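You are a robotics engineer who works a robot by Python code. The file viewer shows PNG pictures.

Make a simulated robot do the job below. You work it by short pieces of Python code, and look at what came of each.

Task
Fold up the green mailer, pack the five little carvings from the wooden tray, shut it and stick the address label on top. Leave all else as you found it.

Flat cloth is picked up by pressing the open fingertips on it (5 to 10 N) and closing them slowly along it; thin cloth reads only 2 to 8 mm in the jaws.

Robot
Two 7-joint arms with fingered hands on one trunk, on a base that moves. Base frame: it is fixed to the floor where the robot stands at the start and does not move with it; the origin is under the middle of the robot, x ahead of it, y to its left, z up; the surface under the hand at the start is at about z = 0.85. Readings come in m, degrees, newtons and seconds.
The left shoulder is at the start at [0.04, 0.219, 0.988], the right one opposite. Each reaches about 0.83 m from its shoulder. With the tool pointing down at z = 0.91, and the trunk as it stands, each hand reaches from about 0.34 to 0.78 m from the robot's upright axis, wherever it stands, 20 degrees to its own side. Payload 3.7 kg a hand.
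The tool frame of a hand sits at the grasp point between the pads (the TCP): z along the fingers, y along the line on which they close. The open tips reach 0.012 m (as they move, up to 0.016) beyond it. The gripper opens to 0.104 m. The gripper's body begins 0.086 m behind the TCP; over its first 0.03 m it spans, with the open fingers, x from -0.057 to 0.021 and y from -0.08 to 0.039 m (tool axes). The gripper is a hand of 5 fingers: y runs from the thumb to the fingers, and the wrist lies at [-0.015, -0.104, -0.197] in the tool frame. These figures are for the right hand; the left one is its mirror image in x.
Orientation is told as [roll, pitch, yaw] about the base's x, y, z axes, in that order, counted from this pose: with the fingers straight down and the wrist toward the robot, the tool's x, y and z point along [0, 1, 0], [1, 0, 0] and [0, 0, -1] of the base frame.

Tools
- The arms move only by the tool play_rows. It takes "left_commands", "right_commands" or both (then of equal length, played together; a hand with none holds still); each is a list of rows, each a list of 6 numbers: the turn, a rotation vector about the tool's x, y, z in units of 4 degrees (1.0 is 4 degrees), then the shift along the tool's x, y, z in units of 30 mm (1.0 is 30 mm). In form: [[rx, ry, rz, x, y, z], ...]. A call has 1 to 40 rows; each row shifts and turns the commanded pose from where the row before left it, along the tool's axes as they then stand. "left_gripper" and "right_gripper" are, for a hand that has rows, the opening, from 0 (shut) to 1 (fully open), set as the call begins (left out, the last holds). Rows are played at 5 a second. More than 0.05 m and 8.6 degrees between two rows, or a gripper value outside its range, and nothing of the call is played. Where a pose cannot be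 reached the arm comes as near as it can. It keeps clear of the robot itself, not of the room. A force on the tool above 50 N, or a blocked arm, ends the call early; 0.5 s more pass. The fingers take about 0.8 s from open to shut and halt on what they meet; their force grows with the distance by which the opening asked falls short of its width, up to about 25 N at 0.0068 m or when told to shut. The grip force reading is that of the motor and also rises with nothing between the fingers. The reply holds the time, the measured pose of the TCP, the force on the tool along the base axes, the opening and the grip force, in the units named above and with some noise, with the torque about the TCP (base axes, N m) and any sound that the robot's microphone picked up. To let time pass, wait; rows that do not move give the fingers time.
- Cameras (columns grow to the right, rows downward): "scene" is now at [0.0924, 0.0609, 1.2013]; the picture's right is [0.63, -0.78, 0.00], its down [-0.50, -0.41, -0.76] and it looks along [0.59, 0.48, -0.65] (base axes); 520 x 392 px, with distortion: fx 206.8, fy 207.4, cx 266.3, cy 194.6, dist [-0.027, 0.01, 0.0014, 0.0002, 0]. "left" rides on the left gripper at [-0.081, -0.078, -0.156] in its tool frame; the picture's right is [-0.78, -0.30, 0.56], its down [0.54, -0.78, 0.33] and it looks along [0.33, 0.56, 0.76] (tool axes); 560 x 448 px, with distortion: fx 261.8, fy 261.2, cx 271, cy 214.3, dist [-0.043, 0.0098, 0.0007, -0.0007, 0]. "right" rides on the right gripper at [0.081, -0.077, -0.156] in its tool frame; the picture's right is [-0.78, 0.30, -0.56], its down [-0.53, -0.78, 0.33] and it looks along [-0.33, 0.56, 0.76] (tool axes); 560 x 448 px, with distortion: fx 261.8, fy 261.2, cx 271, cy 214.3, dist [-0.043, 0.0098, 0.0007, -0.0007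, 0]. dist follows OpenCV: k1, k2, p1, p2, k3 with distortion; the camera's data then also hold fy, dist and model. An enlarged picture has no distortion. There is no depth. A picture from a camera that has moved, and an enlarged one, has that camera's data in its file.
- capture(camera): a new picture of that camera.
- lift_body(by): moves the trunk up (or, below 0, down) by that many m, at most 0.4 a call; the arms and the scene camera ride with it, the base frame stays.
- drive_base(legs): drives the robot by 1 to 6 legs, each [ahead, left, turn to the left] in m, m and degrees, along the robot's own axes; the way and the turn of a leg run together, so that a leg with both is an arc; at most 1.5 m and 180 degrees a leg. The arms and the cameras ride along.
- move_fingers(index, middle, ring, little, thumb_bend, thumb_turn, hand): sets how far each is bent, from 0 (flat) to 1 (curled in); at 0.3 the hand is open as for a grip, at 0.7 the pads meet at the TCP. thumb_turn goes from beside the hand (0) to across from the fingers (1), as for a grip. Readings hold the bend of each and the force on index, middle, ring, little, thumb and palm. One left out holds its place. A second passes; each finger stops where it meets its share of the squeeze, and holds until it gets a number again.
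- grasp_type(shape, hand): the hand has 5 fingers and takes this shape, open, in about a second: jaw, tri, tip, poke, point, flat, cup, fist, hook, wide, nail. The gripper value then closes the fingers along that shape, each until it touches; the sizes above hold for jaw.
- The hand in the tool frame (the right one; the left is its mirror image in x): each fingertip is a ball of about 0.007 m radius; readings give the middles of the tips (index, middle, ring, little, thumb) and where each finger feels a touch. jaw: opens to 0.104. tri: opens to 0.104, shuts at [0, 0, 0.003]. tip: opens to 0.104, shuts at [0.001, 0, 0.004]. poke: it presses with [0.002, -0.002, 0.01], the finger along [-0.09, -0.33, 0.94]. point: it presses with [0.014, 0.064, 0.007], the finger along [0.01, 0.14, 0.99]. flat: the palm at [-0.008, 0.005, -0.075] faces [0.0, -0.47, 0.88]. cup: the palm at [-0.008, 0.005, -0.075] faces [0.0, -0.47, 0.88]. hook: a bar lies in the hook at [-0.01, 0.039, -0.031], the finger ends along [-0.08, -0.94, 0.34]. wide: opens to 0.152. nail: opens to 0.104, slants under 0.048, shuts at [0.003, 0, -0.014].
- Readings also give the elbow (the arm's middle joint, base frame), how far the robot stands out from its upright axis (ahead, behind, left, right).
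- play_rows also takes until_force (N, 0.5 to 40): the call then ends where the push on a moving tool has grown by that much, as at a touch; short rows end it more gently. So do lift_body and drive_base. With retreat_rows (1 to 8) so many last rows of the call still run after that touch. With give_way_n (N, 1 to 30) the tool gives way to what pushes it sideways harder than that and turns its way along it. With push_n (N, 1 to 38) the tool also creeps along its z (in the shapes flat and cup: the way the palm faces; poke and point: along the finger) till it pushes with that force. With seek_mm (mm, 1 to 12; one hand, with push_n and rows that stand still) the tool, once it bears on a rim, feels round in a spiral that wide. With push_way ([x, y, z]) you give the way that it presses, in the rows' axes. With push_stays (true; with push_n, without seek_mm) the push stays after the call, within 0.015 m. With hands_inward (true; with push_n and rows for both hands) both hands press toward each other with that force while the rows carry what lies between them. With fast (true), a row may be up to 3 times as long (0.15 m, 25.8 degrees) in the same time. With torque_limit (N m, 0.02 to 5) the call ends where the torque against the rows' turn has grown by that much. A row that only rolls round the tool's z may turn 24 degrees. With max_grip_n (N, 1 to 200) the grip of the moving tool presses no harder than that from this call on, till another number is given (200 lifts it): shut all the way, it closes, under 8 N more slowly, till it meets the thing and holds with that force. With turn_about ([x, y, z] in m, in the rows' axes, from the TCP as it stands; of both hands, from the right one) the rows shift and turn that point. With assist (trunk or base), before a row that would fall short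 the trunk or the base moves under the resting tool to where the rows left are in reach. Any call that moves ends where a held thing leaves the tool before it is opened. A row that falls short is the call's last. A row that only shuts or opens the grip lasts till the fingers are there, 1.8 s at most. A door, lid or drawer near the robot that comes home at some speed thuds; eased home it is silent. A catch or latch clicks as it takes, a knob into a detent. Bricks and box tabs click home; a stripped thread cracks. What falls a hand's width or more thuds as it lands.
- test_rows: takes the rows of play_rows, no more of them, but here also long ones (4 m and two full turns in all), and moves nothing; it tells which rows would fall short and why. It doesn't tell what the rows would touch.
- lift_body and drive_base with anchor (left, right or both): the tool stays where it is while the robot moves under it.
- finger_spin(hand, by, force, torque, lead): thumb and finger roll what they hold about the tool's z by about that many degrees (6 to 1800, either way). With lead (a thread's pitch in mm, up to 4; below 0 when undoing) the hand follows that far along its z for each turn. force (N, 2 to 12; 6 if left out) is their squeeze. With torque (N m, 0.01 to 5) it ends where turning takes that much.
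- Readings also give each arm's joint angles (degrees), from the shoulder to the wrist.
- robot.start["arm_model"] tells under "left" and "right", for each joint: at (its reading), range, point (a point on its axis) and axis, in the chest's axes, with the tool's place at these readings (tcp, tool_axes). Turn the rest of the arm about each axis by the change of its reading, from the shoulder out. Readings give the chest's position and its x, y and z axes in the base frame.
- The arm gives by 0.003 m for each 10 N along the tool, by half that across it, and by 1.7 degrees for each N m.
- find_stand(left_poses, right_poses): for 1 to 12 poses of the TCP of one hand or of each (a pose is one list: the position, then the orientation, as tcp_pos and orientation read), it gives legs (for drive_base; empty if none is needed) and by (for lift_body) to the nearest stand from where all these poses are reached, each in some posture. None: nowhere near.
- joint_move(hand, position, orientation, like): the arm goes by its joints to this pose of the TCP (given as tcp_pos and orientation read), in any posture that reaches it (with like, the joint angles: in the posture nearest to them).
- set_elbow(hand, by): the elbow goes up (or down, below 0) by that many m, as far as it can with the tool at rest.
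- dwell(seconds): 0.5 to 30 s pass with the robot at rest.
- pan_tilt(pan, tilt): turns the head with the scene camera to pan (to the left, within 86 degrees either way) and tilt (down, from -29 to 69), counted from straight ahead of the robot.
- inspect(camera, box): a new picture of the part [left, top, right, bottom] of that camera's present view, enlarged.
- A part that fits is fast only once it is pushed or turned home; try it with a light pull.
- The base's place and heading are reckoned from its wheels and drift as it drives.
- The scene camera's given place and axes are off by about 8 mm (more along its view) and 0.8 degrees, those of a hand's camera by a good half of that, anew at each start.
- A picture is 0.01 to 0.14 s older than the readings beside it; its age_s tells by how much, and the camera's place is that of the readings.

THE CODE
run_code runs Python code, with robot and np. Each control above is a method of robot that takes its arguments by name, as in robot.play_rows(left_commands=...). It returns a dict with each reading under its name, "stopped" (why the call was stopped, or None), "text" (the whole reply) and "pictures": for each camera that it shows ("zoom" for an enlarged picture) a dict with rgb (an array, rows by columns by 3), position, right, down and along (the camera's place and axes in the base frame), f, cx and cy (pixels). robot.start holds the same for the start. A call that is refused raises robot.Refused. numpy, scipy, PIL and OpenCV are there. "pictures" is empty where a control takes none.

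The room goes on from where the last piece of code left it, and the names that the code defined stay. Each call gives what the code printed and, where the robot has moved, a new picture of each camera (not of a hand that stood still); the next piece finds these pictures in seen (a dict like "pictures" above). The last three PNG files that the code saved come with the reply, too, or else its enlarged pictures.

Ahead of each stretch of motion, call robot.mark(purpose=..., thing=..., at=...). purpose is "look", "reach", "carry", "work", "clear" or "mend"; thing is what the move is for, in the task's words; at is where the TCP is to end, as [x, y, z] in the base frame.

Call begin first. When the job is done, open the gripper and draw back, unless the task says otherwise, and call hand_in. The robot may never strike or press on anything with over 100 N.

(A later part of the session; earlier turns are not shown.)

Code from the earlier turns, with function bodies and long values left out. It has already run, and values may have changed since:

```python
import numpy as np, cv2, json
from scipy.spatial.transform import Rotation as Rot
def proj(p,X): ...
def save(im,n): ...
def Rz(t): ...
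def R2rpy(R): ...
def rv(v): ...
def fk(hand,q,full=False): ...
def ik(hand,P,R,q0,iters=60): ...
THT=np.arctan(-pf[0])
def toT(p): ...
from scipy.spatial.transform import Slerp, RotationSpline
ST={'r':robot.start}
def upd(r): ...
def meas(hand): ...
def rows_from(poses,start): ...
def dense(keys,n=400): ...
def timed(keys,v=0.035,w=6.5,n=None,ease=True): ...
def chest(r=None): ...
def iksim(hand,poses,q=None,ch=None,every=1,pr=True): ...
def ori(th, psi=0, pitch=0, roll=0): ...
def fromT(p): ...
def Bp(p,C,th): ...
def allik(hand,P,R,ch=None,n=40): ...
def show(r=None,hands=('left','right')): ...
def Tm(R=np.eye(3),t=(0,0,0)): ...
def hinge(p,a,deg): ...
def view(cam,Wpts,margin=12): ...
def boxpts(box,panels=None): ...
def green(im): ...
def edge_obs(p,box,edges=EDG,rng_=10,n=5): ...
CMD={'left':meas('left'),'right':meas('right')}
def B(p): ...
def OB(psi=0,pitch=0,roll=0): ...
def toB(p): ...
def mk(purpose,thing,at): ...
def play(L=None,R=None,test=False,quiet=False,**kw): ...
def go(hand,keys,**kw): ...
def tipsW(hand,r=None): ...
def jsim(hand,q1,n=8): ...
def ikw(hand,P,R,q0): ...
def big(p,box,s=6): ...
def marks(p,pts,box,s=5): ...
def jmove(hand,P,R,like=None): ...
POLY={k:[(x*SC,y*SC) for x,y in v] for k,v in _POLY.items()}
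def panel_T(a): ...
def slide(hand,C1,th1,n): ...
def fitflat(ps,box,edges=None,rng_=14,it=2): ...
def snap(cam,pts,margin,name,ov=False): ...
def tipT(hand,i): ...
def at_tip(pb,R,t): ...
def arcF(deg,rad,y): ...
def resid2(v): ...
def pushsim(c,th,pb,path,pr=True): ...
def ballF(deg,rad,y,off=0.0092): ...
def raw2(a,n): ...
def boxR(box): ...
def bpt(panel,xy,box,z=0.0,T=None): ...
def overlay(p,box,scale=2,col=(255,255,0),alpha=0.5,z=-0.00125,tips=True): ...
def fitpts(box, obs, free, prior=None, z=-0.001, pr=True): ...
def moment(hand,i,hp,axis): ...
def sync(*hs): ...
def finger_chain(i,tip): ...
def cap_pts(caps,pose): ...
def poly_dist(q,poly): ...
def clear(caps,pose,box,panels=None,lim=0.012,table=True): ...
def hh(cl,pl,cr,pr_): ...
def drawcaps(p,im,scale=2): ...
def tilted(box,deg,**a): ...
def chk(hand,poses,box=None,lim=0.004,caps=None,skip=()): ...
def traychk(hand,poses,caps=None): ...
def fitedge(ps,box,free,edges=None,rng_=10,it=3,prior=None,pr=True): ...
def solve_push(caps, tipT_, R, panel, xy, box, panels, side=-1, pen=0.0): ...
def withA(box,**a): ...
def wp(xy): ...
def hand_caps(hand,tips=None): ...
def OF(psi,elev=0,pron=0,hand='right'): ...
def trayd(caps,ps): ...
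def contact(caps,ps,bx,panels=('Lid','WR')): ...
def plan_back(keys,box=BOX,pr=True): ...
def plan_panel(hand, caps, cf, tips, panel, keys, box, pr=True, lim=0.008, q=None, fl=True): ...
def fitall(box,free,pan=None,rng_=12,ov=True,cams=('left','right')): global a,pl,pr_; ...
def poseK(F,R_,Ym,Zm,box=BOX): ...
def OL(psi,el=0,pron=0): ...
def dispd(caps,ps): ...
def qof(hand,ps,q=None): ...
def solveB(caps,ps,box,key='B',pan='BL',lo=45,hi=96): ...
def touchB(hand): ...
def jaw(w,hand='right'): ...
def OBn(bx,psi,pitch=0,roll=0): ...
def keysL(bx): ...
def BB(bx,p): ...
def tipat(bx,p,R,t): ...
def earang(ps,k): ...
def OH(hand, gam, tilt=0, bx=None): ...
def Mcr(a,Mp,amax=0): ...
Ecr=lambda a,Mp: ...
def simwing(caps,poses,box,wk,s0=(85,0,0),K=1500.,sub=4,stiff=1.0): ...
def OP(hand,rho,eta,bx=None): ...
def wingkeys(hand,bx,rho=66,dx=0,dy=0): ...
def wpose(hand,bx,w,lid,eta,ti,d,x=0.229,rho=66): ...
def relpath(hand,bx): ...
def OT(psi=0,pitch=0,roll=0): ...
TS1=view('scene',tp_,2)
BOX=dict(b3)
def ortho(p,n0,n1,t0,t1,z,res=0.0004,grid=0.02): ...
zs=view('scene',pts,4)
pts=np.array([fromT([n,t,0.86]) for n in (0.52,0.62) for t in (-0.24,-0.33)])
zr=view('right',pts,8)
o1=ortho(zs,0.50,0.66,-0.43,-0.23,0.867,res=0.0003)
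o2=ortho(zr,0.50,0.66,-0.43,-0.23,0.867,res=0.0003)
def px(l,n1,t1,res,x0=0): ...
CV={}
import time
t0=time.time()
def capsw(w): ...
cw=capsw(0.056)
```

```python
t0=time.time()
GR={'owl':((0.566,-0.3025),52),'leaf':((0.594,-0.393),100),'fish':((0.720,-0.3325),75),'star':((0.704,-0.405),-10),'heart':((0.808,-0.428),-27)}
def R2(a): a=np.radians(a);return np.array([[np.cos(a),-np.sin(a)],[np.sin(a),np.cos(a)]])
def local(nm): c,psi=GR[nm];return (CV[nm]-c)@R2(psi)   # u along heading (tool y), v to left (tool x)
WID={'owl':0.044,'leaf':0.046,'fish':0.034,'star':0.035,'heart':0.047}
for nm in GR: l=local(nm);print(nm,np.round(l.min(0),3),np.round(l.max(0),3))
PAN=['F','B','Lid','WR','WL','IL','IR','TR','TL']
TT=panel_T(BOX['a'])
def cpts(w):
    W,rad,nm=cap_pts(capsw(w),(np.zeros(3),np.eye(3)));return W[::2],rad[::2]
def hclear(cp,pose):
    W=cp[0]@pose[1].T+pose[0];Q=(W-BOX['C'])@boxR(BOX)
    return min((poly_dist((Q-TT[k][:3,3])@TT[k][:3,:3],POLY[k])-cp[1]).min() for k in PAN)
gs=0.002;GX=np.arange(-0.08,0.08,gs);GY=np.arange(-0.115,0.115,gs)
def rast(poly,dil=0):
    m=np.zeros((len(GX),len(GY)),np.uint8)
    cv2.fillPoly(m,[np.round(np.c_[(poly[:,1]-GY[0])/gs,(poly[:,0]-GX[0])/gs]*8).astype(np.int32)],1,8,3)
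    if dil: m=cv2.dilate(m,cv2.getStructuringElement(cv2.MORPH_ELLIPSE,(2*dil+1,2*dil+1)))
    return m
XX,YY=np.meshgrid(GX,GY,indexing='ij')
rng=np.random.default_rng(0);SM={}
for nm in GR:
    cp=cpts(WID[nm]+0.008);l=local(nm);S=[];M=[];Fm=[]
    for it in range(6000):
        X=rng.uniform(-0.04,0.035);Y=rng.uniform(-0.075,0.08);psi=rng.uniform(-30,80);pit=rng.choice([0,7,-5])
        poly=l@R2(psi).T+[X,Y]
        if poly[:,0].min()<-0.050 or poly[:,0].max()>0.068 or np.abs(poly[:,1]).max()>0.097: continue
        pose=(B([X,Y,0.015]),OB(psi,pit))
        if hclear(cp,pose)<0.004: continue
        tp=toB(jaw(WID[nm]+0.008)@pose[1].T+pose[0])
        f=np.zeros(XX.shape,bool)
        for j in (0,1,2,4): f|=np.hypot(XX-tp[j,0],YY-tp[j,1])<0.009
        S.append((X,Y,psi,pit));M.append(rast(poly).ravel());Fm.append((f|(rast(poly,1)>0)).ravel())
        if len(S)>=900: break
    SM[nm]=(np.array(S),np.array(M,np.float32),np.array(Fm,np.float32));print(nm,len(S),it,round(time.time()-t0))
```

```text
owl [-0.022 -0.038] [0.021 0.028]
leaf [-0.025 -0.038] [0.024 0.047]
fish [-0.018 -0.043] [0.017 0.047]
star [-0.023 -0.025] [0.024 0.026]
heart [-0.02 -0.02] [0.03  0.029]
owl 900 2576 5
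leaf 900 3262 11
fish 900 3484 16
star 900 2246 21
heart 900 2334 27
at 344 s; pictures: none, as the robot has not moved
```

```python
import itertools
names=list(GR)
OV={(a_,b_):SM[a_][1]@SM[b_][2].T for a_ in names for b_ in names if a_!=b_}  # a earlier, b later
def solve(order,tries=400):
    best=None
    for tr in range(tries):
        ix={n:rng.integers(len(SM[n][0])) for n in order}
        for sweep in range(8):
            ch=False
            for n in rng.permutation(order):
                k=order.index(n);c=0.02*np.abs(SM[n][0][:,2]-np.clip(GR[n][1]-10,0,60))+0.1*np.abs(SM[n][0][:,3])
                for j,m in enumerate(order):
                    if j<k: c=c+OV[(m,n)][ix[m]]
                    elif j>k: c=c+OV[(n,m)][:,ix[m]]
                i=c.argmin();ch|=i!=ix[n];ix[n]=i
            if not ch: break
        tot=sum(OV[(order[j],order[k])][ix[order[j]],ix[order[k]]] for k in range(len(order)) for j in range(k))
        if best is None or tot<best[0]: best=(tot,dict(ix))
    return best
res=[]
for perm in itertools.permutations(['leaf','fish','star','heart']):
    order=['owl']+list(perm);b=solve(order,150);res.append((b[0],order,b[1]))
res.sort(key=lambda r:r[0])
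for r in res[:10]: print(r[0],r[1],[np.round(SM[n][0][r[2][n]],3).tolist() for n in r[1]])
def drawlay(order,lay):
    im=np.full((400,580,3),255,np.uint8);f=lambda p:np.round(np.c_[290-p[:,1]*2500,200-p[:,0]*2500]).astype(np.int32)
    cv2.polylines(im,[f(np.array([[-.075,-.1105],[-.075,.1105],[.075,.1105],[.075,-.1105]]))],True,(0,120,0),2)
    for k,n in enumerate(order):
        X,Y,psi,pit=lay[n];col=[(120,60,40),(160,160,0),(220,0,0),(0,100,200),(255,130,0)][k]
        cv2.polylines(im,[f(local(n)@R2(psi).T+[X,Y])],True,col,2);cv2.putText(im,'%d%s'%(k+1,n),tuple(int(v) for v in f(np.array([[X,Y+.01]]))[0]),0,0.4,col,1)
        tp=toB(jaw(WID[n]+0.008)@OB(psi,pit).T+B([X,Y,0.015]))
        for j in (0,1,2,4): cv2.circle(im,tuple(int(v) for v in f(tp[j:j+1])[0]),18,col,1)
    return im
ims=[drawlay(r[1],{n:SM[n][0][r[2][n]] for n in r[1]}) for r in res[:4]]
save(np.vstack([np.hstack(ims[:2]),np.hstack(ims[2:])]),'a.png')
```

```text
6.0 ['owl', 'leaf', 'star', 'fish', 'heart'] [[-0.018, 0.006, 69.673, 7.0], [-0.024, -0.057, 15.695, 0.0], [0.023, 0.036, -27.285, 7.0], [0.026, -0.041, -19.869, 7.0], [-0.021, 0.061, 46.584, 0.0]]
6.0 ['owl', 'leaf', 'star', 'heart', 'fish'] [[-0.018, 0.006, 69.673, 7.0], [-0.024, -0.057, 15.695, 0.0], [0.023, 0.036, -27.285, 7.0], [-0.021, 0.061, 46.584, 0.0], [0.026, -0.041, -19.869, 7.0]]
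6.0 ['owl', 'heart', 'fish', 'star', 'leaf'] [[-0.024, -0.051, 15.567, -5.0], [-0.024, -0.001, -3.295, 0.0], [0.025, -0.042, -23.7, 7.0], [-0.024, 0.073, -15.502, 0.0], [0.017, 0.04, -1.647, 7.0]]
7.0 ['owl', 'star', 'heart', 'leaf', 'fish'] [[-0.024, -0.051, 15.567, -5.0], [-0.024, 0.073, -15.502, 0.0], [-0.024, -0.001, -3.295, 0.0], [0.017, 0.04, -1.647, 7.0], [0.025, -0.042, -23.7, 7.0]]
7.0 ['owl', 'heart', 'star', 'leaf', 'fish'] [[-0.024, -0.051, 15.567, -5.0], [-0.024, -0.001, -3.295, 0.0], [-0.024, 0.073, -15.502, 0.0], [0.017, 0.04, -1.647, 7.0], [0.025, -0.042, -23.7, 7.0]]
9.0 ['owl', 'star', 'heart', 'fish', 'leaf'] [[-0.024, 0.002, 30.382, -5.0], [-0.024, 0.073, -15.502, 0.0], [-0.026, -0.069, 28.529, 0.0], [0.026, -0.041, -19.869, 7.0], [0.017, 0.04, -1.647, 7.0]]
10.0 ['owl', 'star', 'leaf', 'heart', 'fish'] [[-0.018, 0.006, 69.673, 7.0], [-0.024, 0.073, -15.502, 0.0], [-0.024, -0.057, 15.695, 0.0], [0.018, 0.039, -29.118, 7.0], [0.026, -0.041, -19.869, 7.0]]
14.0 ['owl', 'heart', 'star', 'fish', 'leaf'] [[-0.024, -0.051, 15.567, -5.0], [-0.022, 0.016, -29.59, 0.0], [-0.026, 0.07, 0.938, 0.0], [0.025, 0.047, -26.981, 0.0], [0.024, -0.025, -20.148, 7.0]]
15.0 ['owl', 'leaf', 'heart', 'fish', 'star'] [[-0.018, 0.006, 69.673, 7.0], [-0.024, -0.057, 15.695, 0.0], [0.018, 0.039, -29.118, 7.0], [0.026, -0.041, -19.869, 7.0], [-0.024, 0.058, 63.31, 7.0]]
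15.0 ['owl', 'leaf', 'heart', 'star', 'fish'] [[-0.018, 0.006, 69.673, 7.0], [-0.024, -0.057, 15.695, 0.0], [0.018, 0.039, -29.118, 7.0], [-0.024, 0.058, 63.31, 7.0], [0.026, -0.041, -19.869, 7.0]]
at 344 s; pictures: a.png
```

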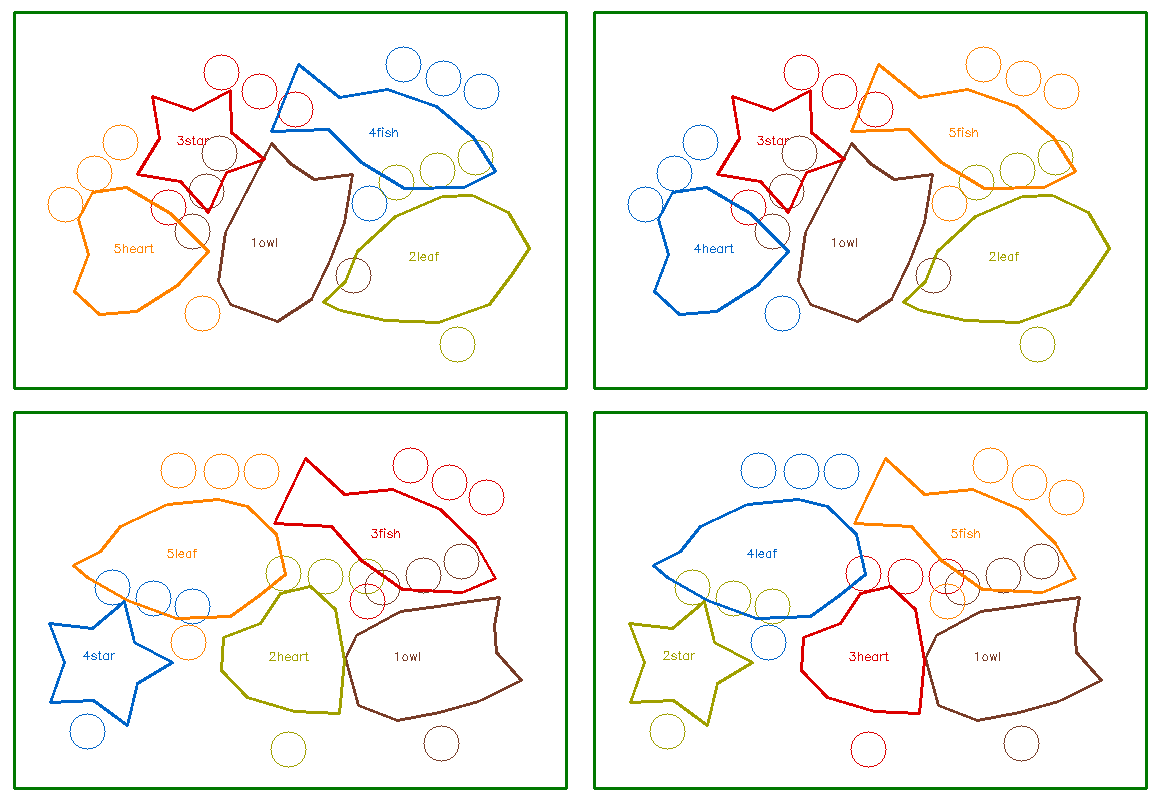

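```python
from scipy import ndimage, optimize
def mksdf(l):
    g=0.0005;n=801;m=np.zeros((n,n),np.uint8);cv2.fillPoly(m,[np.round((l[:,::-1]/g+400)*8).astype(np.int32)],1,8,3)
    return (ndimage.distance_transform_edt(1-m)-ndimage.distance_transform_edt(m))*g
def bnd(l): return np.vstack([np.linspace(l[i],l[(i+1)%len(l)],4)[:-1] for i in range(len(l))])
def prep():
    global SDF,BND,CP,LOC
    LOC={n:local(n) for n in GR};SDF={n:mksdf(LOC[n]) for n in GR};BND={n:bnd(LOC[n]) for n in GR};CP={n:cpts(WID[n]+0.008) for n in GR}
prep()
def sd(n,x,P): 
    q=(P-x[:2])@R2(x[2]);return ndimage.map_coordinates(SDF[n],(q/0.0005+400).T,order=1,mode='nearest')
_hc_cache={}
def hcl(n,x):
    k=(n,)+tuple(np.round(x,7))
    if k not in _hc_cache:
        pose=(B([x[0],x[1],0.015+0.0004*abs(x[3])]),OB(x[2],x[3]));W=CP[n][0]@pose[1].T+pose[0];Q=(W-BOX['C'])@boxR(BOX)
        _hc_cache[k]=np.array([(poly_dist((Q-TT[p][:3,3])@TT[p][:3,:3],POLY[p])-CP[n][1]).min() for p in ('F','B','Lid','WR','WL','IL','IR')])
    return _hc_cache[k]
SC=np.array([0.01,0.01,15,5])
def cons(z,order,fixed={}):
    m=z[-1]*0.001;free=[n for n in order if n not in fixed];xs=dict(fixed);xs.update({n:z[4*i:4*i+4]*SC for i,n in enumerate(free)});out=[]
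    for k,n in enumerate(order):
        if n in fixed: continue
        x=xs[n];P=BND[n]@R2(x[2]).T+x[:2];w=WID[n]+0.008
        tp=np.array([[w/2+.007,0.006],[w/2+.007,-0.011],[w/2+.007,-0.027],[-w/2-.008,0]])@R2(x[2]).T+x[:2]
        out+=[P[:,0].min()+0.060-m,0.074-P[:,0].max()-m,0.101-P[:,1].max()-m,P[:,1].min()+0.101-m]+list(hcl(n,x)-m*0.8)
        for e in order[:k]:
            out+=[sd(e,xs[e],P).min()-m, sd(n,x,BND[e]@R2(xs[e][2]).T+xs[e][:2]).min()-m]+list(sd(e,xs[e],tp)-0.0072-m*0.7)
    return np.array(out)*1000
def refine(order,lay,fixed={},it=60):
    free=[n for n in order if n not in fixed]
    z=np.r_[np.concatenate([np.array(lay[n])/SC for n in free]),0]
    bd=[(-4.5,4.5),(-8,8.5),(-30/15,85/15),(-6/5,10/5)]*len(free)+[(-10,8)]
    r=optimize.minimize(lambda z:-z[-1],z,jac=lambda z:-np.eye(len(z))[-1],constraints={'type':'ineq','fun':cons,'args':(order,fixed)},bounds=bd,method='SLSQP',options={'maxiter':it,'eps':0.03})
    return r.x[-1]+min(0,cons(r.x,order,fixed).min()),{**fixed,**{n:r.x[4*i:4*i+4]*SC for i,n in enumerate(free)}}
t0=time.time();R5=[]
for r in res[:12]:
    m,lay=refine(r[1],{n:SM[n][0][r[2][n]] for n in r[1]},it=30);R5.append((m,r[1],lay));print(round(m,1),r[1],round(time.time()-t0))
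    if time.time()-t0>80: break
R5.sort(key=lambda r:-r[0])
for r in R5[:4]: print(round(r[0],1),{n:np.round(r[2][n],3).tolist() for n in r[1]})
ims=[drawlay(r[1],r[2]) for r in R5[:4]]
save(np.vstack([np.hstack(ims[:2]),np.hstack(ims[2:])]),'a.png')
```

```text
6.9 ['owl', 'leaf', 'star', 'fish', 'heart'] 4
6.9 ['owl', 'leaf', 'star', 'heart', 'fish'] 8
6.7 ['owl', 'heart', 'fish', 'star', 'leaf'] 13
6.8 ['owl', 'star', 'heart', 'leaf', 'fish'] 16
6.8 ['owl', 'heart', 'star', 'leaf', 'fish'] 19
6.8 ['owl', 'star', 'heart', 'fish', 'leaf'] 22
6.9 ['owl', 'star', 'leaf', 'heart', 'fish'] 27
6.5 ['owl', 'heart', 'star', 'fish', 'leaf'] 31
7.0 ['owl', 'leaf', 'heart', 'fish', 'star'] 36
7.0 ['owl', 'leaf', 'heart', 'star', 'fish'] 40
7.0 ['owl', 'heart', 'leaf', 'fish', 'star'] 44
7.0 ['owl', 'heart', 'leaf', 'star', 'fish'] 47
7.0 {'owl': [-0.014, 0.007, 73.25, 7.0], 'heart': [0.025, 0.042, -29.887, 6.692], 'leaf': [-0.026, -0.056, 14.151, -6.0], 'star': [-0.027, 0.063, 59.795, 8.602], 'fish': [0.028, -0.043, -21.428, 10.0]}
7.0 {'owl': [-0.014, 0.006, 73.364, 7.0], 'heart': [0.024, 0.042, -30.0, 7.012], 'leaf': [-0.026, -0.056, 14.453, -6.0], 'fish': [0.028, -0.043, -21.423, 10.0], 'star': [-0.027, 0.062, 59.85, 7.943]}
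7.0 {'owl': [-0.014, 0.006, 73.364, 7.0], 'leaf': [-0.026, -0.056, 14.453, -6.0], 'heart': [0.024, 0.042, -30.0, 7.012], 'star': [-0.027, 0.062, 59.85, 7.943], 'fish': [0.028, -0.043, -21.423, 10.0]}
7.0 {'owl': [-0.014, 0.006, 73.364, 7.0], 'leaf': [-0.026, -0.056, 14.453, -6.0], 'heart': [0.024, 0.042, -30.0, 7.012], 'fish': [0.028, -0.043, -21.423, 10.0], 'star': [-0.027, 0.062, 59.85, 7.943]}
at 344 s; pictures: a.png
```

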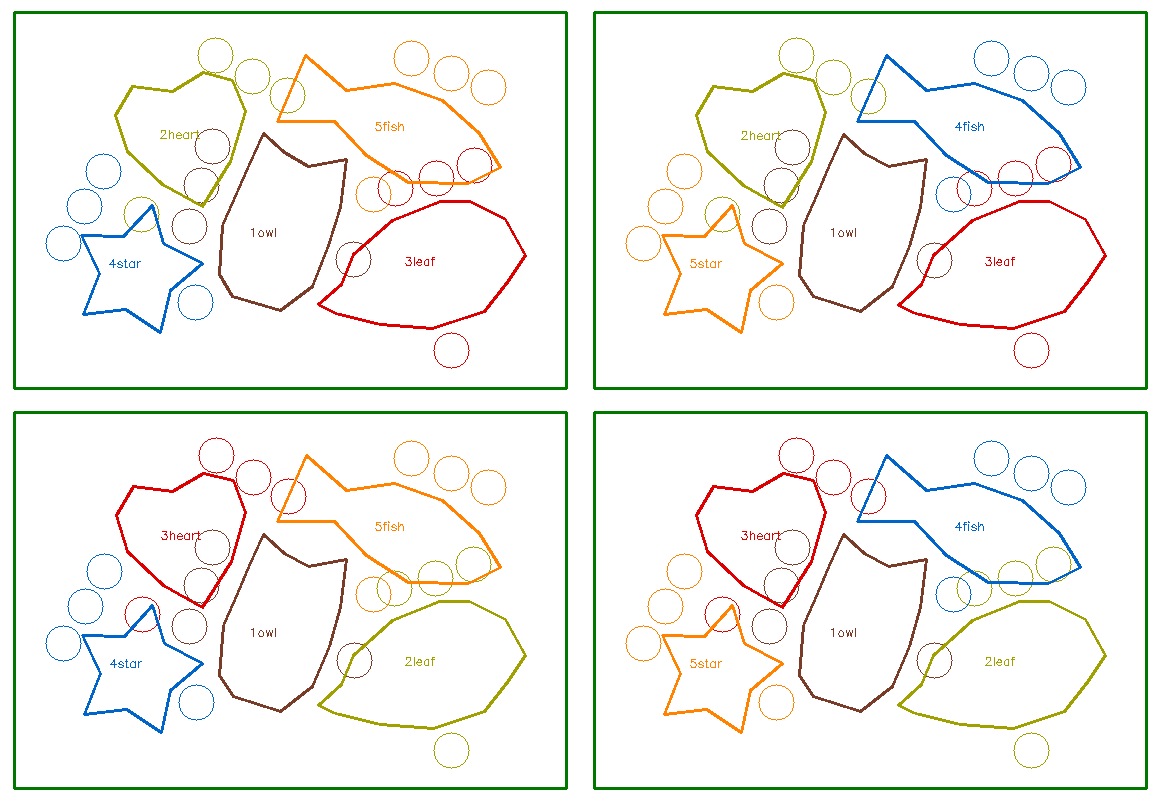

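```python
LAY=[r for r in R5 if r[1]==['owl','leaf','star','fish','heart']][0][2]
print({n:np.round(v,3).tolist() for n,v in LAY.items()})
def TP(n,t,z): return fromT([n,t,z])
c,psi=GR['owl']
keys=[(TP(c[0]-0.006,c[1]+0.004,0.925),OT(42,1)),(TP(*c,0.888),OT(psi))]
P=go('right',keys,v=0.03,w=7)
mk('reach','owl carving',TP(*c,0.868))
r=play(R=P,right_gripper=0.060/0.152)
def ctop(nm,z=0.868): return np.array([TP(*p,z) for p in CV[nm]])
def lookat(nm,cams=('right','scene'),m=0.03,z=0.868,poly=None,res=0.00025):
    global ZL
    c=(CV[nm] if poly is None else poly).mean(0);ims=[];raw=[];ZL={}
    for cam in cams:
        pts=np.array([TP(c[0]+i*(m+.03),c[1]+j*(m+.03),z) for i in(-1,1) for j in(-1,1)])
        p=view(cam,pts,2);ZL[cam]=p
        n1=round(c[0]+m+.035,3);t1=round(c[1]+m+.035,3)
        im=ortho(p,n1-2*m-.07,n1,t1-2*m-.07,t1,z,res=res)
        f=lambda q:np.round(np.c_[(t1-q[:,1])/res,(n1-q[:,0])/res]).astype(np.int32)
        cv2.polylines(im,[f(CV[nm] if poly is None else poly)],True,(255,255,0),1)
        for w in toT(tipsW('right'))[[0,1,2,4]]: cv2.circle(im,tuple(int(v) for v in f(w[None,:2])[0]),int(0.007/res),(255,0,255),1)
        ims.append(im)
    print('n1,t1,res',n1,t1,res,'width',ims[0].shape[1])
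    save(np.hstack(ims),'o.png')
lookat('owl')
```

```text
{'owl': [-0.021, 0.006, 70.338, 7.0], 'leaf': [-0.027, -0.055, 20.234, -6.0], 'star': [0.024, 0.039, -11.284, 9.989], 'fish': [0.028, -0.046, -21.419, 10.0], 'heart': [-0.025, 0.063, 46.991, 6.576]}
  right off target 0.0014 m 0.3 deg
t 345.5 stopped: None
  right tcp [0.6203, -0.1655, 0.8882] ori [-0.2, 0.2, 65.0] F [0.4, -0.3, 0.0] w 0.0589 fing [0.1, 0.0, 0.0, 0.0, 0.0, 0.1] q [37.7, 51.1, -34.0, 104.2, 73.9, -71.1, -18.6]
  >> right joints allow a turn about the tool's z of: [90.0, -160.0]
n1,t1,res 0.638 -0.242 0.00025 width 520
at 345 s; pictures: scene, right, o.png
```

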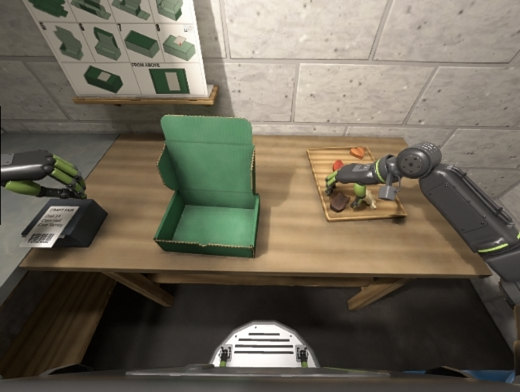

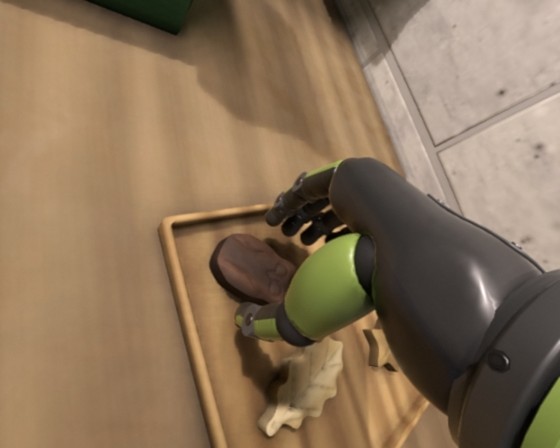

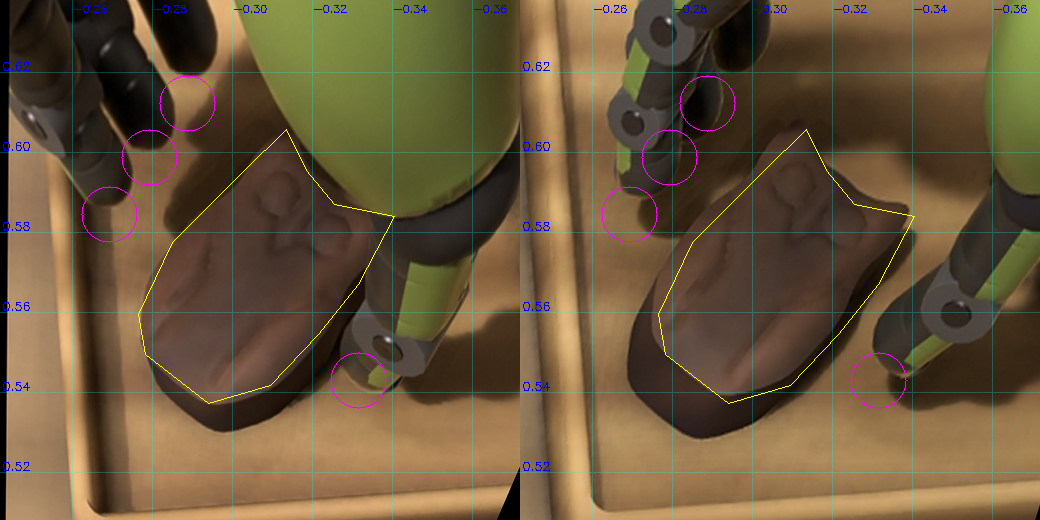

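```python
# pictures of the other carvings from here, free of cost
ZH=view('scene',np.array([TP(n,t,0.868) for n in (0.66,0.86) for t in (-0.28,-0.48)]),3)
ZLF=view('right',np.array([TP(n,t,0.868) for n in (0.54,0.75) for t in (-0.35,-0.44)]),3)
def descend(hand,pose,uf=2.5,up=0.001,step=0.005,**kw):
    n=max(2,int(np.ceil(np.linalg.norm(pose[0]-CMD[hand][0])/step)))
    P=go(hand,[pose],n=n,ease=False)+[(pose[0]+[0,0,up],pose[1])]
    return play(**{hand[0].upper():P},until_force=uf,retreat_rows=1,**kw)
mk('reach','owl carving',TP(0.566,-0.3025,0.867))
r=descend('right',(TP(0.5655,-0.3032,0.863),OT(52)))
print(toT(tipsW('right')))
save(np.hstack([ortho(ZH,0.66,0.87,-0.49,-0.28,0.868,res=0.0003),ortho(ZLF,0.54,0.75,-0.45,-0.34,0.868,res=0.0003)]),'o.png')
```

```text
right off target 0.0035 m 0.2 deg
t 347.3 stopped: stopped in row 7 (right hand): the force on the tool changed by as much as was asked; the commanded pose now lies on the row's line, as far along as the tool got
  right tcp [0.6197, -0.1685, 0.8674] ori [-0.1, 0.1, 65.0] F [-0.1, -0.4, 0.5] w 0.0601 fing [0.5, 0.0, 0.0, 0.0, 0.1, 0.1] q [35.4, 50.8, -34.4, 102.9, 73.1, -68.5, -20.5]
  >> right joints allow a turn about the tool's z of: [100.0, -160.0]
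  >> stopped in row 7 (right hand): the force on the tool changed by as much as was asked; the commanded pose now lies on the row's line, as far along as the tool got
[[ 0.5832 -0.272   0.863 ]
 [ 0.5976 -0.282   0.8635]
 [ 0.611  -0.2915  0.8676]
 [ 0.6222 -0.2993  0.8797]
 [ 0.5417 -0.3342  0.8646]]
at 347 s; pictures: scene, right, o.png
```

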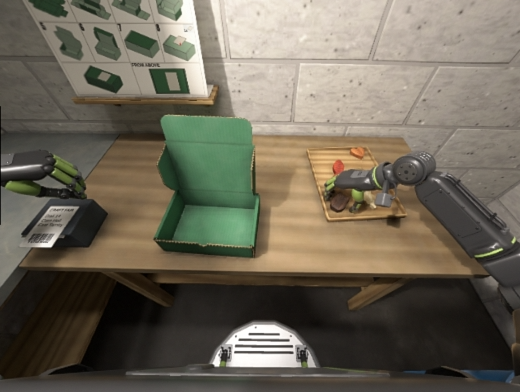

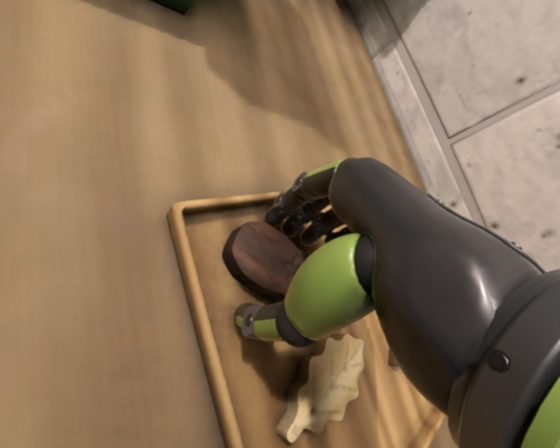

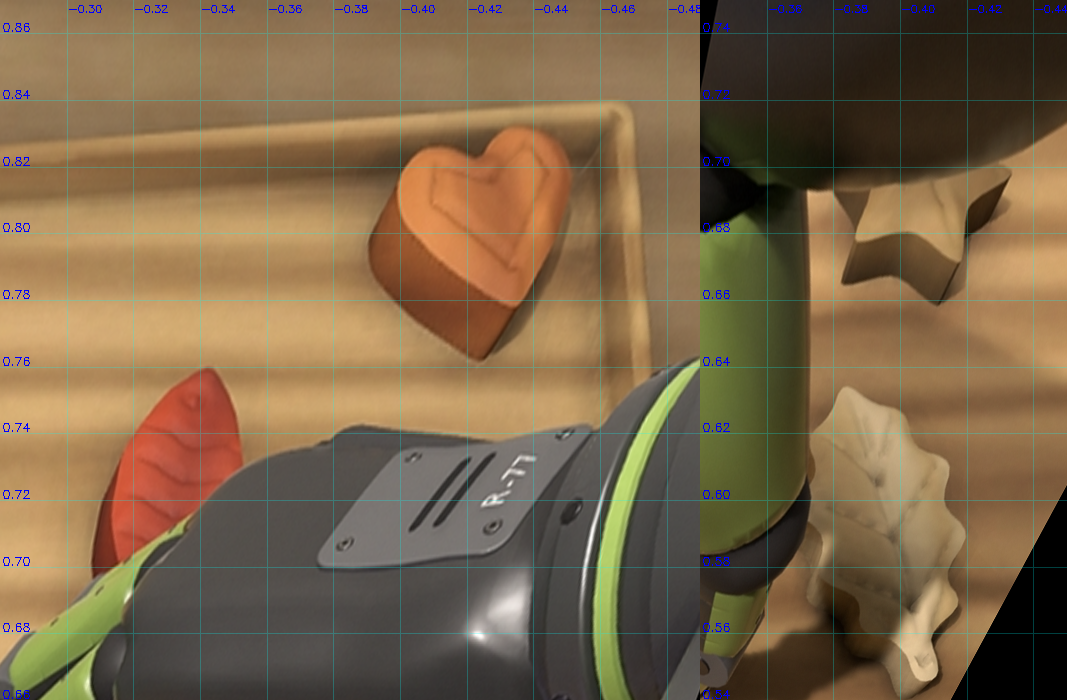

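```python
mk('reach','owl carving',meas('right')[0])
r=play(R=[CMD['right']],right_gripper=0.0,max_grip_n=8)
print(r['right_grip_force'] if 'right_grip_force' in r else r.keys())
print(toT(tipsW('right')))
lookat('owl')
```

```text
right off target 0.0006 m 0.0 deg
t 348.4 stopped: None
  right tcp [0.6197, -0.1681, 0.8679] ori [-0.1, 0.1, 65.0] F [0.0, 1.4, 1.6] w 0.039 fing [2.2, 0.7, 0.9, 0.0, 2.2, 0.1] q [35.4, 50.8, -34.4, 102.9, 73.1, -68.5, -20.5]
  >> right joints allow a turn about the tool's z of: [100.0, -160.0]
dict_keys(['stopped', 'text', 'time', 'left_tcp_pos', 'left_orientation', 'left_force', 'left_mean force', 'left_ft_torque', 'left_grip_width', 'left_grasp_force', 'left_shape', 'left_bend', 'left_finger forces', 'left_fingertips', 'left_joint angles', 'left_elbow', 'right_tcp_pos', 'right_orientation', 'right_force', 'right_mean force', 'right_ft_torque', 'right_grip_width', 'right_grasp_force', 'right_shape', 'right_bend', 'right_finger forces', 'right_fingertips', 'right_touch', 'right_joint angles', 'right_elbow', "right joints allow a turn about the tool's z of", 'trunk travel left (down, up)', 'robot x, y, heading', 'stands out', 'chest position', 'chest axes', 'head pan, tilt', 'pictures'])
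[[ 0.5771 -0.2798  0.8639]
 [ 0.5895 -0.2909  0.8632]
 [ 0.6025 -0.3027  0.8683]
 [ 0.6125 -0.312   0.8803]
 [ 0.5481 -0.3267  0.8646]]
n1,t1,res 0.638 -0.242 0.00025 width 520
at 348 s; pictures: scene, right, o.png
```

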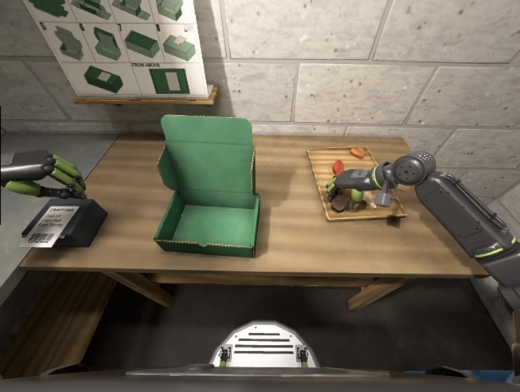

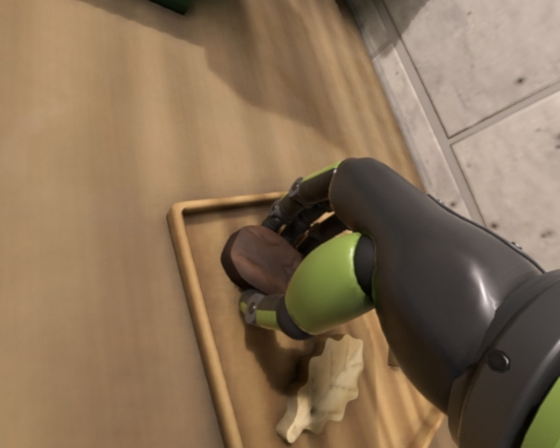

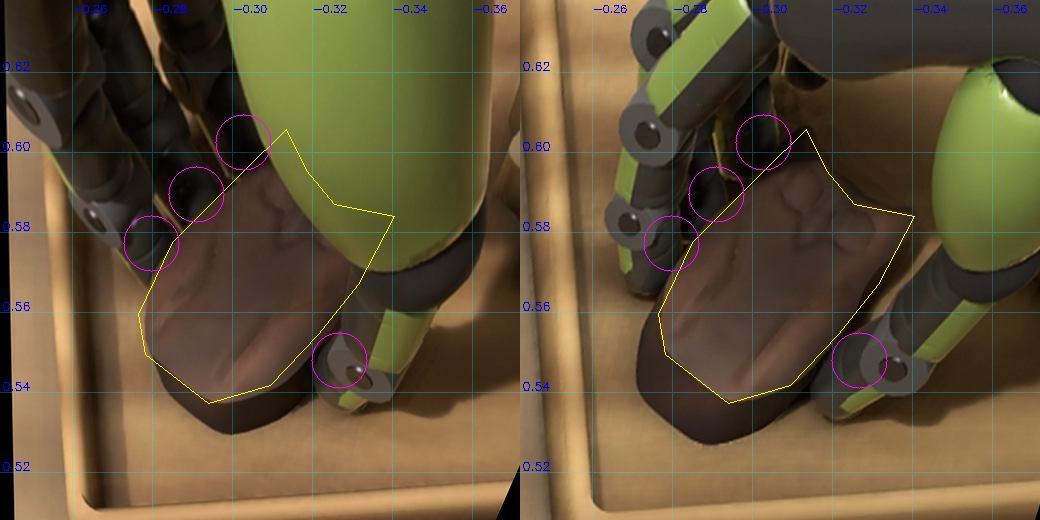

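```python
def objcaps(nm,zb=0.0125):
    l=local(nm);P=np.c_[l[:,1],l[:,0],np.full(len(l),zb-0.002)]
    return [('obj',P[i],P[(i+1)%len(P)],0.002) for i in range(len(P))]
def mincl(poses,caps):
    W0,rad,nm=cap_pts(caps,(np.zeros(3),np.eye(3)));out=[]
    for ps in poses:
        Q=(W0@ps[1].T+ps[0]-BOX['C'])@boxR(BOX);b=(9,)
        for k in PAN+['Flap']:
            d=poly_dist((Q-TT[k][:3,3])@TT[k][:3,:3],POLY[k])-rad;j=d.argmin()
            if d[j]<b[0]: b=(d[j],k,nm[j])
        out.append(b)
    print(' '.join('%d:%.0f%s'%(i,o[0]*1000,'(%s/%s)'%o[1:] if o[0]<0.012 else '') for i,o in enumerate(out) if o[0]<0.04))
def slerp2(Ra,Rb,u): return Slerp([0,1],Rot.from_matrix([Ra,Rb]))(u).as_matrix()
def carry_keys(x,zend=0.027,Xp=-0.035,Zp=0.118):
    P0,R0_=CMD['right'];b0=toB(P0);Rt=OB(x[2],x[3])
    return [(P0+[0,0,0.028],R0_),
            (B([b0[0]*0.7+Xp*0.3,b0[1]*0.72-0.16*0.28,0.09]),slerp2(R0_,Rt,0.2)),
            (B([Xp,-0.165,Zp]),slerp2(R0_,Rt,0.6)),
            (B([x[0]*0.3+Xp*0.7,x[1]*0.6-0.11*0.4,Zp-0.004]),slerp2(R0_,Rt,0.92)),
            (B([x[0]-0.002,x[1],0.07]),Rt),(B([x[0],x[1],zend]),Rt)]
x=np.array([-0.018,0.006,71,2]);LAY['owl']=x
Pc=go('right',carry_keys(x),v=0.04,w=7);print(len(Pc),toB(CMD['right'][0]))
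mincl(Pc,hand_caps('right')+objcaps('owl'))
iksim('right',Pc,every=3);play(R=Pc,test=True);
```

```text
15 [ 0.1072 -0.3587  0.0162]
7:32 8:13 9:16 10:35 11:34 12:26 13:26 14:26
0 [ 38.  52. -35. 104.  75. -70. -19.] err 0.000 elbow [ 0.38 -0.47  1.02]
3 [ 48.  52. -43. 118.  74. -74.  -2.] err 0.000 elbow [ 0.41 -0.46  1.04]
6 [ 58.  44. -55. 132.  68. -77.  18.] err 0.000 elbow [ 0.44 -0.42  1.05]
9 [ 68.  25. -69. 124.  61. -76.  29.] err 0.000 elbow [ 0.49 -0.31  1.06]
12 [ 71.   9. -78. 105.  56. -68.  27.] err 0.000 elbow [ 0.49 -0.22  1.06]
14 [ 65.   9. -82. 102.  51. -63.  25.] err 0.000 elbow [ 0.48 -0.23  1.04]
TEST 15 rows: every row is in reach
right fingertips at the last pose, as now bent (base frame): [[0.439, 0.201, 0.875], [0.456, 0.197, 0.875], [0.472, 0.193, 0.879], [0.486, 0.188, 0.891], [0.435, 0.146, 0.874]]
at 348 s; pictures: scene
```

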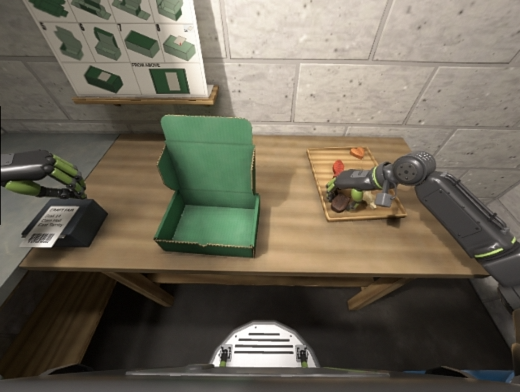

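```python
Pc=go('right',carry_keys(x,Xp=-0.052),v=0.04,w=7)
mincl(Pc,hand_caps('right')+objcaps('owl'))
mk('carry','owl carving',B([x[0],x[1],0.012]))
r=play(R=Pc)
print(toB(meas('right')[0]),r['right_grasp_force'])
ZT=view('scene',np.array([TP(n,t,0.868) for n in (0.52,0.86) for t in (-0.26,-0.48)]),3)
ZT2=view('scene',np.array([TP(n,t,0.868) for n in (0.66,0.86) for t in (-0.29,-0.48)]),3)
save(ortho(ZT,0.50,0.87,-0.49,-0.24,0.868,res=0.0004),'o.png')
```

```text
8:27 9:29 10:34 11:29 12:25 13:26 14:26
  right off target 0.0027 m 0.3 deg
t 352.7 stopped: None
  right tcp [0.4428, 0.1742, 0.8781] ori [0.3, -2.1, 79.6] F [-0.6, 0.0, -0.4] w 0.0371 fing [4.6, 2.6, 1.5, 0.0, 8.4, 0.0] q [50.3, 5.7, -65.9, 102.1, 43.5, -74.1, 12.8]
  >> right joints allow a turn about the tool's z of: [70.0, -120.0]
[-0.0155  0.0069  0.0269] 7.6
at 353 s; pictures: scene, right, o.png
```

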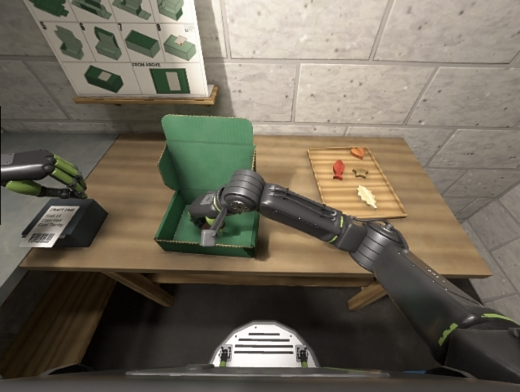

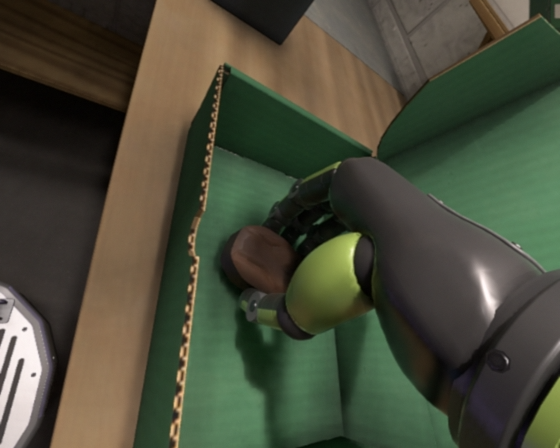

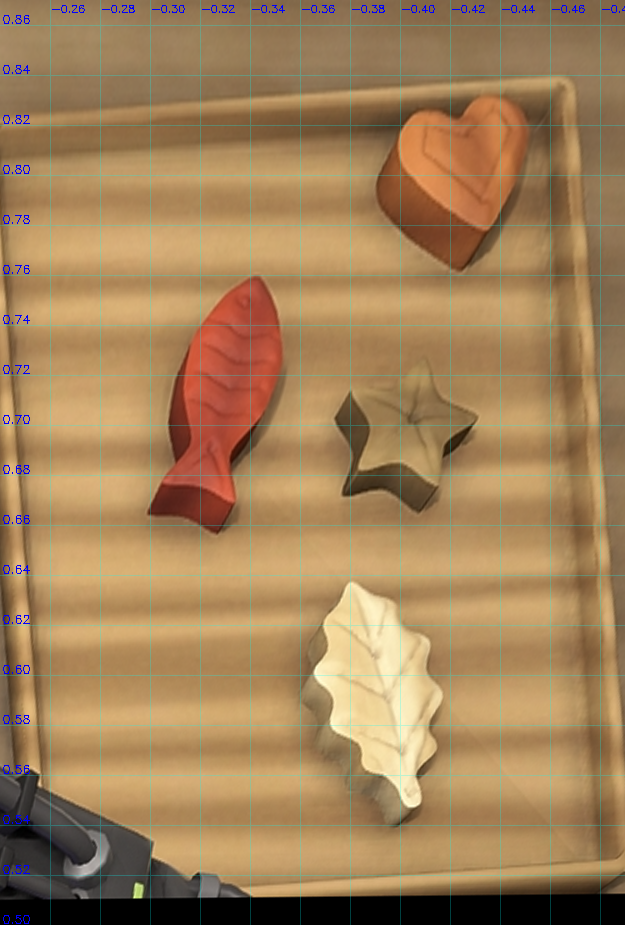

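```python
mk('carry','owl carving',B([x[0],x[1],0.012]))
r=descend('right',(B([x[0],x[1],0.008]),OB(x[2],x[3])),uf=2.0,up=0.0005)
print(toB(meas('right')[0]),np.round(toB(tipsW('right')),4))
CV['leaf']=px([(412,807),(421,795),(437,748),(442,695),(429,643),(396,603),(352,583),(324,622),(314,672),(331,722),(360,742),(367,770),(398,787)],0.87,-0.24,0.0004)
CV['fish']=px([(258,277),(275,305),(283,360),(265,405),(233,455),(235,501),(162,482),(194,440),(184,390),(195,340),(225,300)],0.87,-0.24,0.0004)
CV['star']=px([(427,358),(437,400),(477,417),(443,443),(438,485),(402,463),(358,470),(368,428),(351,392),(395,388)],0.87,-0.24,0.0004)
CV['heart']=px([(486,230),(445,208),(412,180),(398,150),(405,122),(425,110),(457,117),(472,100),(492,95),(515,106),(528,135),(516,182)],0.87,-0.24,0.0004)
if r['stopped']:
    mk('clear','owl carving',meas('right')[0])
    r=play(R=[CMD['right']],right_gripper=0.050/0.152)
```

```text
right off target 0.0062 m 0.3 deg
t 354.5 stopped: None
  right tcp [0.4424, 0.1741, 0.8655] ori [0.3, -2.1, 79.6] F [1.5, 0.2, 0.6] w 0.0376 fing [4.8, 2.4, 1.7, 0.0, 9.2, 0.0] q [49.1, 6.1, -66.6, 101.7, 42.5, -72.8, 12.4]
  >> right joints allow a turn about the tool's z of: [70.0, -120.0]
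  >> a touch in row 4; it went on from row 5
[-0.0159  0.0069  0.0143] [[-0.0126  0.0339  0.0115]
 [ 0.0025  0.027   0.0105]
 [ 0.0181  0.0209  0.0152]
 [ 0.0309  0.0139  0.0273]
 [-0.0261 -0.0191  0.0101]]
at 354 s; pictures: scene, right
```

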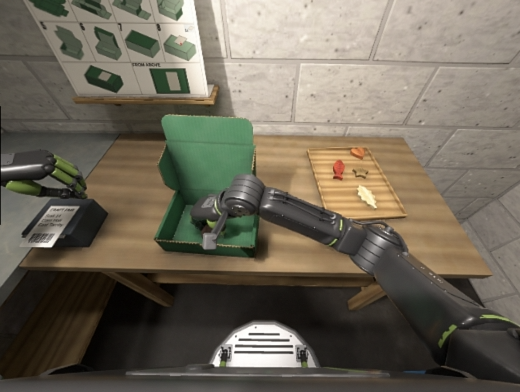

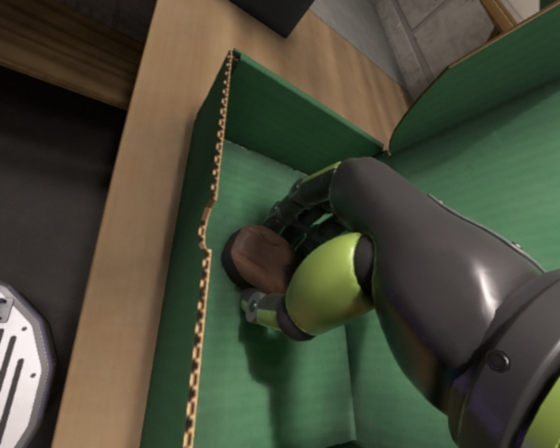

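```python
def back_keys(pose,Xp=-0.05,Zp=0.112):
    P0,R0_=CMD['right'];b0=toB(P0);b1=toB(pose[0]);Rt=pose[1]
    return [(B([b0[0]-0.002,b0[1],0.07]),R0_),
            (B([b0[0]*0.3+Xp*0.7,b0[1]*0.6-0.11*0.4,Zp-0.002]),slerp2(R0_,Rt,0.06)),
            (B([Xp,-0.17,Zp]),slerp2(R0_,Rt,0.3)),
            (B([b1[0]*0.72+Xp*0.28,b1[1]*0.75-0.17*0.25,0.092]),slerp2(R0_,Rt,0.75)),
            (pose[0]+[0,0,0.02],Rt),pose]
GR['leaf']=((0.597,-0.392),101)
c,psi=GR['leaf'];pose=(TP(*c,0.888),OT(psi,0,-4))
Pb=[CMD['right']]*2+go('right',back_keys(pose),v=0.042,w=7.5)
mincl(Pb,capsw(0.062));t=play(R=Pb,test=True)
if 'every row' in t['text']:
    mk('reach','leaf carving',TP(*c,0.868))
    r=play(R=Pb,right_gripper=0.062/0.152)
    lookat('leaf')
    snap('scene',np.array([B([i*.08,j*.12,z]) for i in(-1,1) for j in(-1,1) for z in (0,0.07)]),4,'a.png',ov=True);
```

```text
0:31 1:31 2:34 3:36 4:35 5:32 6:28 7:23 8:33
TEST 19 rows: every row is in reach
right fingertips at the last pose, as now bent (base frame): [[0.653, -0.225, 0.887], [0.669, -0.219, 0.888], [0.684, -0.214, 0.893], [0.697, -0.21, 0.906], [0.68, -0.272, 0.889]]
  right off target 0.0066 m 0.5 deg
t 359.6 stopped: None
  right tcp [0.6667, -0.2473, 0.8936] ori [-4.1, 0.0, 114.5] F [-1.2, 0.3, 0.4] w 0.0647 fing [0.0, 0.0, 0.0, 0.0, 0.0, 0.1] q [54.5, 45.0, -37.7, 66.5, 94.8, -98.4, -89.2]
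  >> right joints allow a turn about the tool's z of: [240.0, -90.0]
n1,t1,res 0.652 -0.328 0.00025 width 520
at 360 s; pictures: scene, right, o.png, a.png
```

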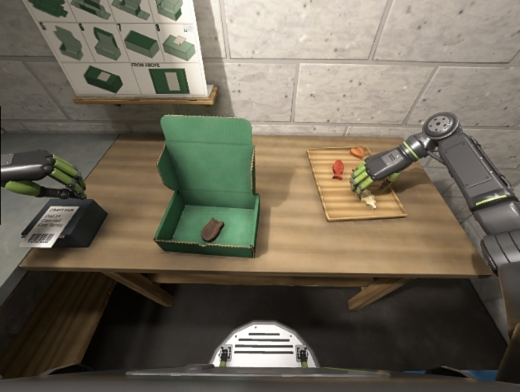

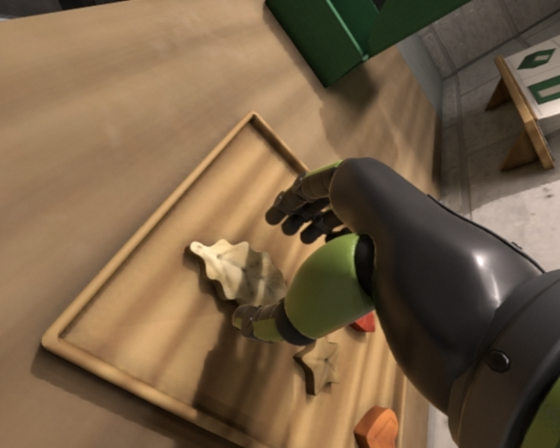

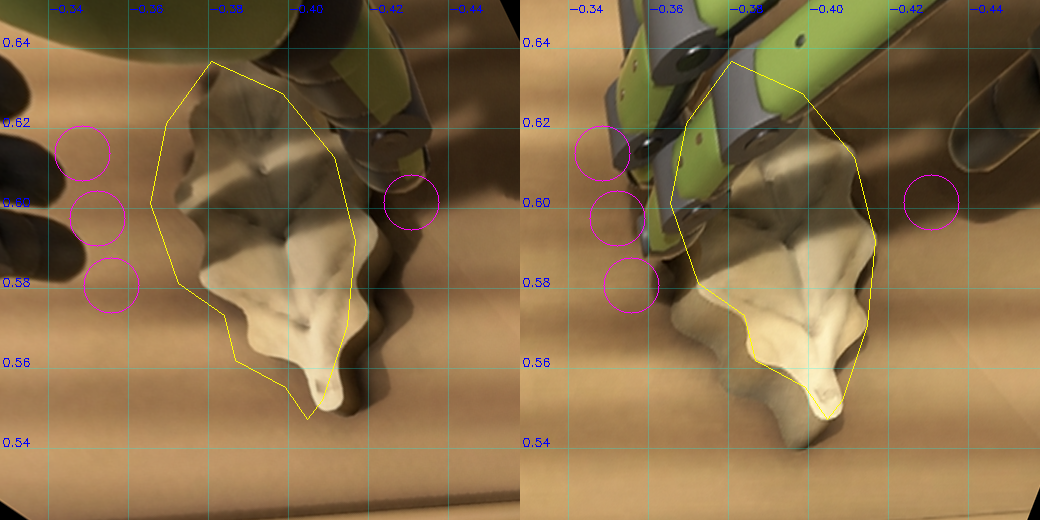

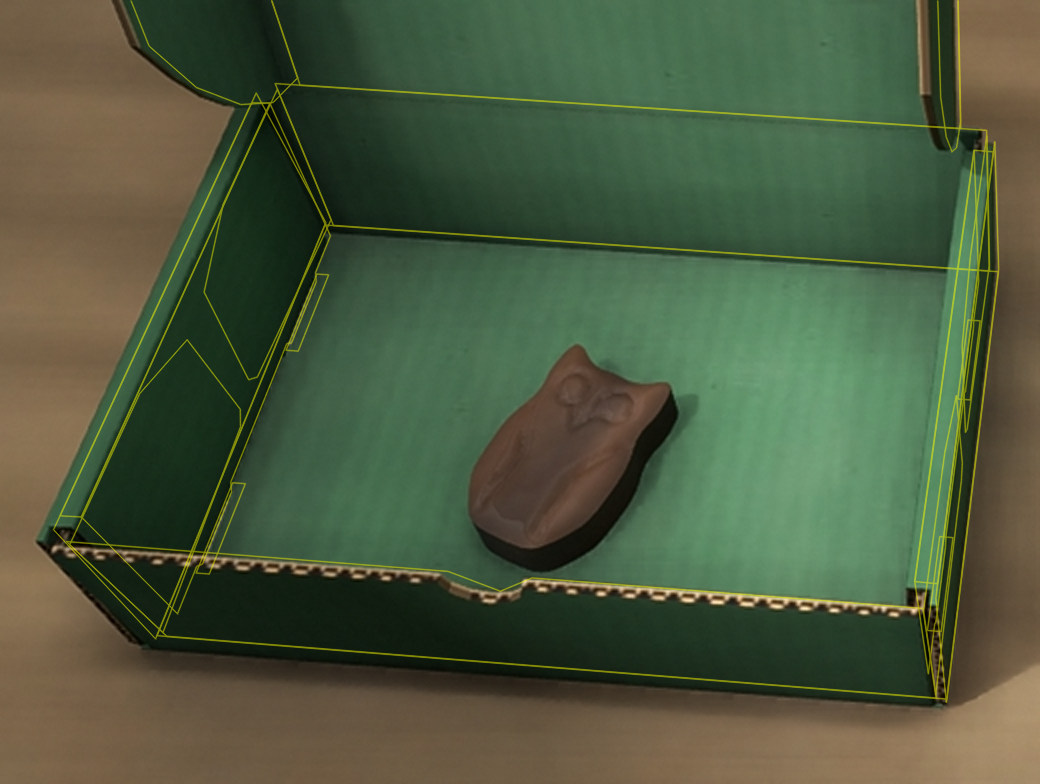

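```python
m=meas('right');sync('right');print(toT(m[0]),toT(CMD['right'][0]))
p=view('scene',np.vstack([tipsW('right'),ctop('leaf')]),8);save(overlay(p,BOX),'a.png')
ZH2=view('right',np.array([TP(n,t,0.868) for n in (0.66,0.85) for t in (-0.36,-0.48)]),3)
save(ortho(ZH2,0.66,0.87,-0.49,-0.34,0.868,res=0.0003),'o.png')
```

```text
[ 0.5936 -0.3916  0.8936] [ 0.5962 -0.3913  0.8912]
at 360 s; pictures: scene, a.png, o.png
```

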